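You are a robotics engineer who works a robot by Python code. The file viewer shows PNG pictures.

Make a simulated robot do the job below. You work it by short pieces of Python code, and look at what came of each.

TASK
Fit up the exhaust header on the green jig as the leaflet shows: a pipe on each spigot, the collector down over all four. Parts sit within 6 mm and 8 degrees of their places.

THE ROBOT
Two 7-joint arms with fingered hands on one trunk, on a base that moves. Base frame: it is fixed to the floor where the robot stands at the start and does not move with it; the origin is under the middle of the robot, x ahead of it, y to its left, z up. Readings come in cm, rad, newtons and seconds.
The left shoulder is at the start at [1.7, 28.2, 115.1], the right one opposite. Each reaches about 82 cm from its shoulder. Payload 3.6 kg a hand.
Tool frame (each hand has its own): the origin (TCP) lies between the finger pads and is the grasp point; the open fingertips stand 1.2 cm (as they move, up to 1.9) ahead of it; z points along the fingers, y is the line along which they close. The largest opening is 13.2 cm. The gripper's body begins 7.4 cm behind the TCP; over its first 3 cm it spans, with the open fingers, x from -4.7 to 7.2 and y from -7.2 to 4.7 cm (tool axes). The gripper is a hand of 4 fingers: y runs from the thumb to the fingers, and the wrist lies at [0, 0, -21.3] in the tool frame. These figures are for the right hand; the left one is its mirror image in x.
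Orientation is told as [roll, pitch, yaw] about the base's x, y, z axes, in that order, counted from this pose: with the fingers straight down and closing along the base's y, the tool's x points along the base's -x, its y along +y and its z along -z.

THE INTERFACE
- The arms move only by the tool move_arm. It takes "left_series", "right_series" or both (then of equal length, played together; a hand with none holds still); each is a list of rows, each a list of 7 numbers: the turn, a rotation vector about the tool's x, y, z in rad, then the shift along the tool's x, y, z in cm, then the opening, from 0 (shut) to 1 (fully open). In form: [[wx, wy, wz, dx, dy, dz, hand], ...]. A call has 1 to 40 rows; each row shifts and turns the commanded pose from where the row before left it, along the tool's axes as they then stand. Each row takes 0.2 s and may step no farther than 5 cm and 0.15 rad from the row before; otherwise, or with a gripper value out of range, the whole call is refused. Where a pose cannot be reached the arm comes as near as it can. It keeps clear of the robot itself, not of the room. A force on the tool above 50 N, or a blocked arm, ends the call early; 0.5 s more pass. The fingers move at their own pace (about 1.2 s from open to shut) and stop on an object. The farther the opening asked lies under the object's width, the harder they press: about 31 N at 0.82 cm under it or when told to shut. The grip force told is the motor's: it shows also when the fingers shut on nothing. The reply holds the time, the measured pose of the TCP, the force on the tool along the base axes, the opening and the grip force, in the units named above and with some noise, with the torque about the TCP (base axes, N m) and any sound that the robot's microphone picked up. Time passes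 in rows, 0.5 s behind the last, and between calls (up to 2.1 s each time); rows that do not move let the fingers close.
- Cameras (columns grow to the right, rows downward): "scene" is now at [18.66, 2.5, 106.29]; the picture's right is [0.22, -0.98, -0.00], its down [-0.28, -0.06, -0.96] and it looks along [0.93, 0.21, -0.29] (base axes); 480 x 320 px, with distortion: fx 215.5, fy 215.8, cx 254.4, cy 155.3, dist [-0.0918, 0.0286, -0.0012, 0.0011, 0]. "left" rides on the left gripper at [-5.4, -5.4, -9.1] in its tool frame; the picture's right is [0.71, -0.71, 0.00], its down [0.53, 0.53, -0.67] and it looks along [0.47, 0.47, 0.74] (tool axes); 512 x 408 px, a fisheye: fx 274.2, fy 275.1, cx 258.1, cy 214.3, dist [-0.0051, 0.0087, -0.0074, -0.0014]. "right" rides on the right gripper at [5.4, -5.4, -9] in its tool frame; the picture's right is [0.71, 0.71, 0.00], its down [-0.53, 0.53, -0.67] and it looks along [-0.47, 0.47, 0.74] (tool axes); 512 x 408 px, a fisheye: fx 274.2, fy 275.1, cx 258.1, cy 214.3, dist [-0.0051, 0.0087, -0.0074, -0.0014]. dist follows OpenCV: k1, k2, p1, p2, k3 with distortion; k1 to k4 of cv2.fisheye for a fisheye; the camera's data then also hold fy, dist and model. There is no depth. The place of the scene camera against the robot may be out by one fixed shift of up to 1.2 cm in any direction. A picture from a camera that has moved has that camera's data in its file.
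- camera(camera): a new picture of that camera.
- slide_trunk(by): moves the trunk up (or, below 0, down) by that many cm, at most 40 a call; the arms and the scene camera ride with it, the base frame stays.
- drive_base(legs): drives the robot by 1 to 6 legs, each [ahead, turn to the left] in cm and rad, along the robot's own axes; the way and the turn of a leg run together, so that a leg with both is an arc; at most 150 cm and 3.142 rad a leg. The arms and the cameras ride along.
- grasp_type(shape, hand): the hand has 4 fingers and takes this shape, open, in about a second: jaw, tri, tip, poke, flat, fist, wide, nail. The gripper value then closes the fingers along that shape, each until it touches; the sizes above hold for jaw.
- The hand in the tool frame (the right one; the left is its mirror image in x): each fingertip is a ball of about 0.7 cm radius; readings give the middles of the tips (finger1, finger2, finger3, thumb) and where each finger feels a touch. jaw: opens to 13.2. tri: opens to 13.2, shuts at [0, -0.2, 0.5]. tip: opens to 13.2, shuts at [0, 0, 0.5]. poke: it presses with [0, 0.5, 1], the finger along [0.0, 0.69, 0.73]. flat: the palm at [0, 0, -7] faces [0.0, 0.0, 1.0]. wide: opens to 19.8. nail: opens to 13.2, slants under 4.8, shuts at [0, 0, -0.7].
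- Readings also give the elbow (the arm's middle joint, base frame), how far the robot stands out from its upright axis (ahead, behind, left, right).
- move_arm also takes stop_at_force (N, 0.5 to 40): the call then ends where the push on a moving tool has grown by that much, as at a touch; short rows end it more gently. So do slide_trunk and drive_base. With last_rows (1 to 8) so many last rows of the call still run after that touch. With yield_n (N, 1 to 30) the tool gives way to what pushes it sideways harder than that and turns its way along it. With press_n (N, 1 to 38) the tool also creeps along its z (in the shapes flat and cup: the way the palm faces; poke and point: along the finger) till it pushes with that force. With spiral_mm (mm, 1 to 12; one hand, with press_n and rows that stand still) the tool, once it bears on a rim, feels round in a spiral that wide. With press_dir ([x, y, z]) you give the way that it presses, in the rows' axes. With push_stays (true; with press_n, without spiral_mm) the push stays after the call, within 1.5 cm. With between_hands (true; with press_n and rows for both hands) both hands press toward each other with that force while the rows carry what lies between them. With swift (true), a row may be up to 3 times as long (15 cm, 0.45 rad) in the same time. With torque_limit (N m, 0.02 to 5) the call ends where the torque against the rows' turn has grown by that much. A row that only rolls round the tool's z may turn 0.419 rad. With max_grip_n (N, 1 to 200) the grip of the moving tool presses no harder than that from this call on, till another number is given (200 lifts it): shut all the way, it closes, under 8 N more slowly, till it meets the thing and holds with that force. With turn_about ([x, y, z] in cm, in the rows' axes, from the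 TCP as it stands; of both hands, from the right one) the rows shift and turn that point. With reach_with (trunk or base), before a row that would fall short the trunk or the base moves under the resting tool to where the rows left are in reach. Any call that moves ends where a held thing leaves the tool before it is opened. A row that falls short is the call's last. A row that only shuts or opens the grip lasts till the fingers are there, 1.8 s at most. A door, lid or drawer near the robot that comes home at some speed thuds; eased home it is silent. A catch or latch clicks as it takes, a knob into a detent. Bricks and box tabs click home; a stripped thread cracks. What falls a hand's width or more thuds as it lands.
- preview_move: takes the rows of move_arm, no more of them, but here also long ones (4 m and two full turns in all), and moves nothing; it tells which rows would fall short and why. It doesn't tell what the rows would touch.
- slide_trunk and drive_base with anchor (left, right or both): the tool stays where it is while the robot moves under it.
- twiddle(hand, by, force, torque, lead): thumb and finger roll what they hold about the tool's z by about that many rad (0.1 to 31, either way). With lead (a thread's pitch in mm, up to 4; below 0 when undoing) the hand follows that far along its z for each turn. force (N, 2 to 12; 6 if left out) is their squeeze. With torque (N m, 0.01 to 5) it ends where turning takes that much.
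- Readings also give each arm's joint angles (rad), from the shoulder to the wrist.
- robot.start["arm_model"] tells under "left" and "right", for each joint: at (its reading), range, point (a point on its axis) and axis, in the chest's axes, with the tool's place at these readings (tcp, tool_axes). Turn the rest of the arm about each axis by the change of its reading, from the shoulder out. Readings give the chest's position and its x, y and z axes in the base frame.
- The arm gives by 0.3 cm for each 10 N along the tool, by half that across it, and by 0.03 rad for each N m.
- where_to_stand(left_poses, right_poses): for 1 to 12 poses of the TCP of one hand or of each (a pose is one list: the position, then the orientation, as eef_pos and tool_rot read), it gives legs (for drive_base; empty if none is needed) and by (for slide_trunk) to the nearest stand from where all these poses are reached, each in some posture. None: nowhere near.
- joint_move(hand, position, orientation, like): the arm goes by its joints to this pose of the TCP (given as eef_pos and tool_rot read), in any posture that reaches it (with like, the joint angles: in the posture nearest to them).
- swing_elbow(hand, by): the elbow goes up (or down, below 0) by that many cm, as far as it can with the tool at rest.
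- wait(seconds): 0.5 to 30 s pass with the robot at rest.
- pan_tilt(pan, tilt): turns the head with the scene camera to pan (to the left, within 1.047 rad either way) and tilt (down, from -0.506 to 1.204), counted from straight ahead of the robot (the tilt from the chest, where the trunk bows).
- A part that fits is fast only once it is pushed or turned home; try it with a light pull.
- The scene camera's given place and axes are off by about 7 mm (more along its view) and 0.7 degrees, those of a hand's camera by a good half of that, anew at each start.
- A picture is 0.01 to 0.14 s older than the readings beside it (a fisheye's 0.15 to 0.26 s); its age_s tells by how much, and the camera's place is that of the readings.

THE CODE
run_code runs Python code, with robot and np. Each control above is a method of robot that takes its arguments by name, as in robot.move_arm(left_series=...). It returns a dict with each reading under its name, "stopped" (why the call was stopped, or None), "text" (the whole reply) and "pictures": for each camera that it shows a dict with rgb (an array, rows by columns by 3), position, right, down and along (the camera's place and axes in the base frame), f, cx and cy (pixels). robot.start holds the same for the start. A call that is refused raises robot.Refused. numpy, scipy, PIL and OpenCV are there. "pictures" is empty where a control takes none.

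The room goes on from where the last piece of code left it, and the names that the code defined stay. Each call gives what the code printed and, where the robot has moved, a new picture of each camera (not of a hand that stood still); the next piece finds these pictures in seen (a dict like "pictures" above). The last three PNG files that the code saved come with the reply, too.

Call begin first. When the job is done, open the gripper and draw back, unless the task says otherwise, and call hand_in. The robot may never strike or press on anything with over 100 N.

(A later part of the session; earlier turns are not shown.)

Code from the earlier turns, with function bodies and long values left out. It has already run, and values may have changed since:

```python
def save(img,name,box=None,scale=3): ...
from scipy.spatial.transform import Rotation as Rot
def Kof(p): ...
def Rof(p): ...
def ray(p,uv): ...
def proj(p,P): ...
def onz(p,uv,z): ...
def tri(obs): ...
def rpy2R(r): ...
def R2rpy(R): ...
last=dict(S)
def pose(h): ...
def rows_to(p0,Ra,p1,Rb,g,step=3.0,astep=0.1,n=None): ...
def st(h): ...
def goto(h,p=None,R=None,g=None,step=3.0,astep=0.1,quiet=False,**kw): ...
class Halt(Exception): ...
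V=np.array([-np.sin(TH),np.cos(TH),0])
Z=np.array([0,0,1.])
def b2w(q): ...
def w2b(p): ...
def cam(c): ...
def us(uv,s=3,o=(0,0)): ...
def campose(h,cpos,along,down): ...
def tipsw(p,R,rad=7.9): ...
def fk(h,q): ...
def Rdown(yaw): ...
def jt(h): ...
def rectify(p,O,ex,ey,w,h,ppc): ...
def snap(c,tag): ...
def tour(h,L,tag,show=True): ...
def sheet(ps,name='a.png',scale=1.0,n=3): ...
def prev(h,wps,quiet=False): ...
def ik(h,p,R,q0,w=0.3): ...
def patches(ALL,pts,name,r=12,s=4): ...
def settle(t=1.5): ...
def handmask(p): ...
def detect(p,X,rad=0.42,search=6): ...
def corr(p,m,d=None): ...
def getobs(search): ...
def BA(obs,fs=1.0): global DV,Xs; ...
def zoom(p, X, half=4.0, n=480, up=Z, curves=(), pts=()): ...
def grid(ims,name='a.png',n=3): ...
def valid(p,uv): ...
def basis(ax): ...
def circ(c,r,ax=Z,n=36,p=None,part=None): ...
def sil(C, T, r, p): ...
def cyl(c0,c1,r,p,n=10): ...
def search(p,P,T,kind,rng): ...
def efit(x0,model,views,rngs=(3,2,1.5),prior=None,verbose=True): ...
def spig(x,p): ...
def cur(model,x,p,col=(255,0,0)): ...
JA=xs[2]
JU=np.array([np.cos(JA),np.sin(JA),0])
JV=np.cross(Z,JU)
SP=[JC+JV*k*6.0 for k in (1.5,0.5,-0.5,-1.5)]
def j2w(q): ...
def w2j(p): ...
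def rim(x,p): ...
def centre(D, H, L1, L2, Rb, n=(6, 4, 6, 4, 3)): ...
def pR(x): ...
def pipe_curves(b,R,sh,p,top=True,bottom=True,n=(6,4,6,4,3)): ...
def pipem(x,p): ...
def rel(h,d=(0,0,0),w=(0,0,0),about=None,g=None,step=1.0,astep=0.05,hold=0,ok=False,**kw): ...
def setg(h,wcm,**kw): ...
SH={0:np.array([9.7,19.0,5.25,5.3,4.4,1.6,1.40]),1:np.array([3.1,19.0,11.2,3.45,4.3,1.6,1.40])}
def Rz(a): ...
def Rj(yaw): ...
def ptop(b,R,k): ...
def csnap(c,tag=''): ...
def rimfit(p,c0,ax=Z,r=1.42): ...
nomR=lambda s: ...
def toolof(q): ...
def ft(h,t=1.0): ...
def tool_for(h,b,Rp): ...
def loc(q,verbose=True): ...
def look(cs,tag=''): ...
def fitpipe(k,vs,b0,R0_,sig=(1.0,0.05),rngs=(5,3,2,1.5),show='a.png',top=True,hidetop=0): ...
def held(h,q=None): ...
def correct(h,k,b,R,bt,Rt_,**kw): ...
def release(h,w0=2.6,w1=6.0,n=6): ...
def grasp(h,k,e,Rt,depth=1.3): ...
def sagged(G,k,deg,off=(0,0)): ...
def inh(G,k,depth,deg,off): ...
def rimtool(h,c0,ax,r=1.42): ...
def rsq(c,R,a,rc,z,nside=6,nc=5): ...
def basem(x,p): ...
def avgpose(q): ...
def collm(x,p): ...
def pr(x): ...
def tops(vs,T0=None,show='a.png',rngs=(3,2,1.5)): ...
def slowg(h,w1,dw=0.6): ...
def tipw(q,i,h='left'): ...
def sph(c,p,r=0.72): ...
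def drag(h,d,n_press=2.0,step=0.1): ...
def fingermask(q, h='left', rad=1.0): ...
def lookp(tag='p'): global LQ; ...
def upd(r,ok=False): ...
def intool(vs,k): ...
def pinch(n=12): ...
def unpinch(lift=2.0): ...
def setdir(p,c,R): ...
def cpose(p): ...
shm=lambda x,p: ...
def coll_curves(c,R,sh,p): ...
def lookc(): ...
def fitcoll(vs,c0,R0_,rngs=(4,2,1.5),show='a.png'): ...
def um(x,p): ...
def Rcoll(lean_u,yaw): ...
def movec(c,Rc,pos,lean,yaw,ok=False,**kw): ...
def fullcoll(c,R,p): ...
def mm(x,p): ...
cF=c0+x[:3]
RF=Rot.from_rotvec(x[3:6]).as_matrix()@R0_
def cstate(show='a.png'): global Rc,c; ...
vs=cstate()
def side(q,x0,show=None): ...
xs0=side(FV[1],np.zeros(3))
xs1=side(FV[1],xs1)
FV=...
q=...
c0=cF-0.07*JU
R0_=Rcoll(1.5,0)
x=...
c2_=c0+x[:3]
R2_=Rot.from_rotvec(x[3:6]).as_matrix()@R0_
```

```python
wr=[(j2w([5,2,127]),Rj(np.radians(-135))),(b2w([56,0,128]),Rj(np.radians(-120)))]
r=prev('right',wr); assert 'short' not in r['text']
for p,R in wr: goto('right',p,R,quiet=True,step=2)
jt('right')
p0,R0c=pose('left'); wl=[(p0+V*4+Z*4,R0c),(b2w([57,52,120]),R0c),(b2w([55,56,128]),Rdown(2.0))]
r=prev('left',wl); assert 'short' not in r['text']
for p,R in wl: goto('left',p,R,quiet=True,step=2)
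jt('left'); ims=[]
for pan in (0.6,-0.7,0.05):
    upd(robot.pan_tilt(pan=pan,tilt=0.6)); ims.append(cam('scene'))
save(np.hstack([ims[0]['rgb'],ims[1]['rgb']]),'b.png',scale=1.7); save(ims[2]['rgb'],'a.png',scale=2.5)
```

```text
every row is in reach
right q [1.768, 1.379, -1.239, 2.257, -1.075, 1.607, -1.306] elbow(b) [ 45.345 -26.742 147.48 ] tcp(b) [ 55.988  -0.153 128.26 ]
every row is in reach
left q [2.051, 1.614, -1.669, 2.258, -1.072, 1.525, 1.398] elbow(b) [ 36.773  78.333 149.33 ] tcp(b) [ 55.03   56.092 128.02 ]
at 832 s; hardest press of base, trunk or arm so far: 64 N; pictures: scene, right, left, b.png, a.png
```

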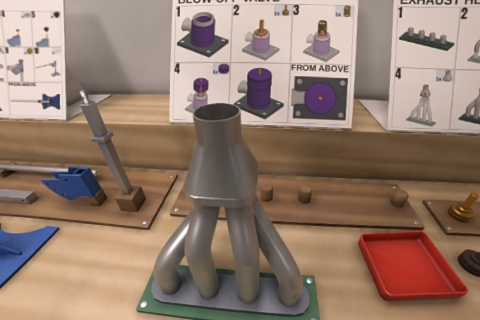

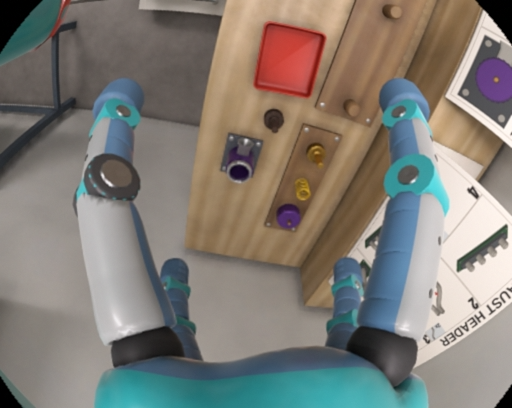

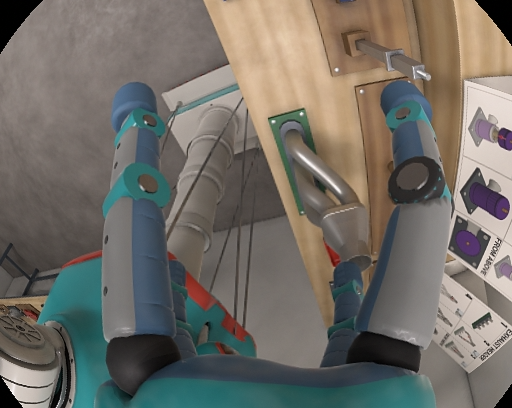

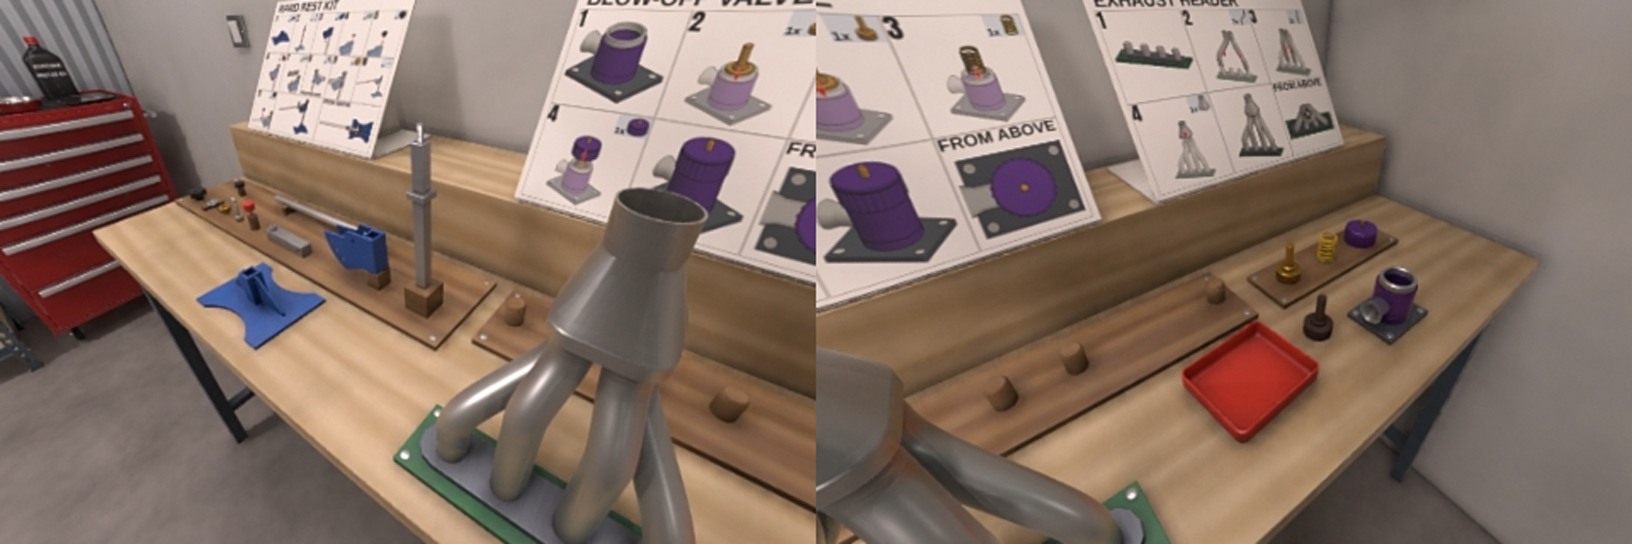

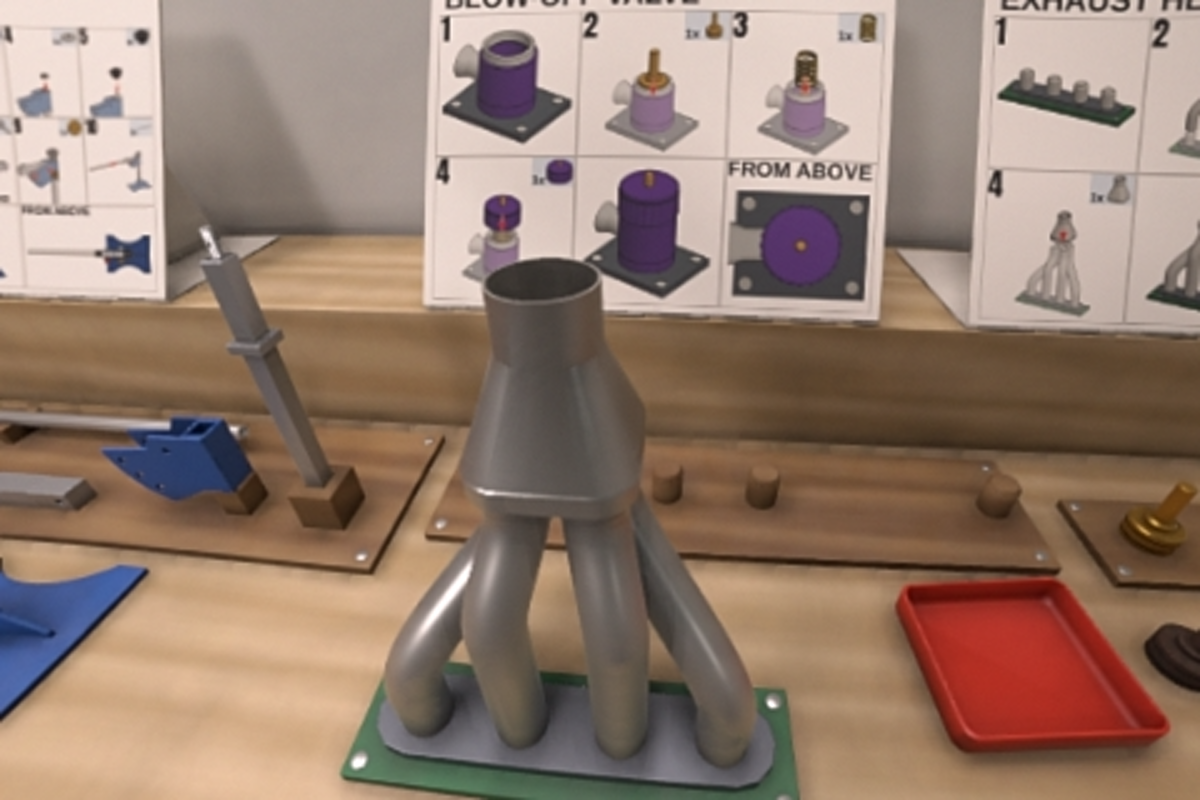

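Request:
hand_in()

```text
Handed in.
```

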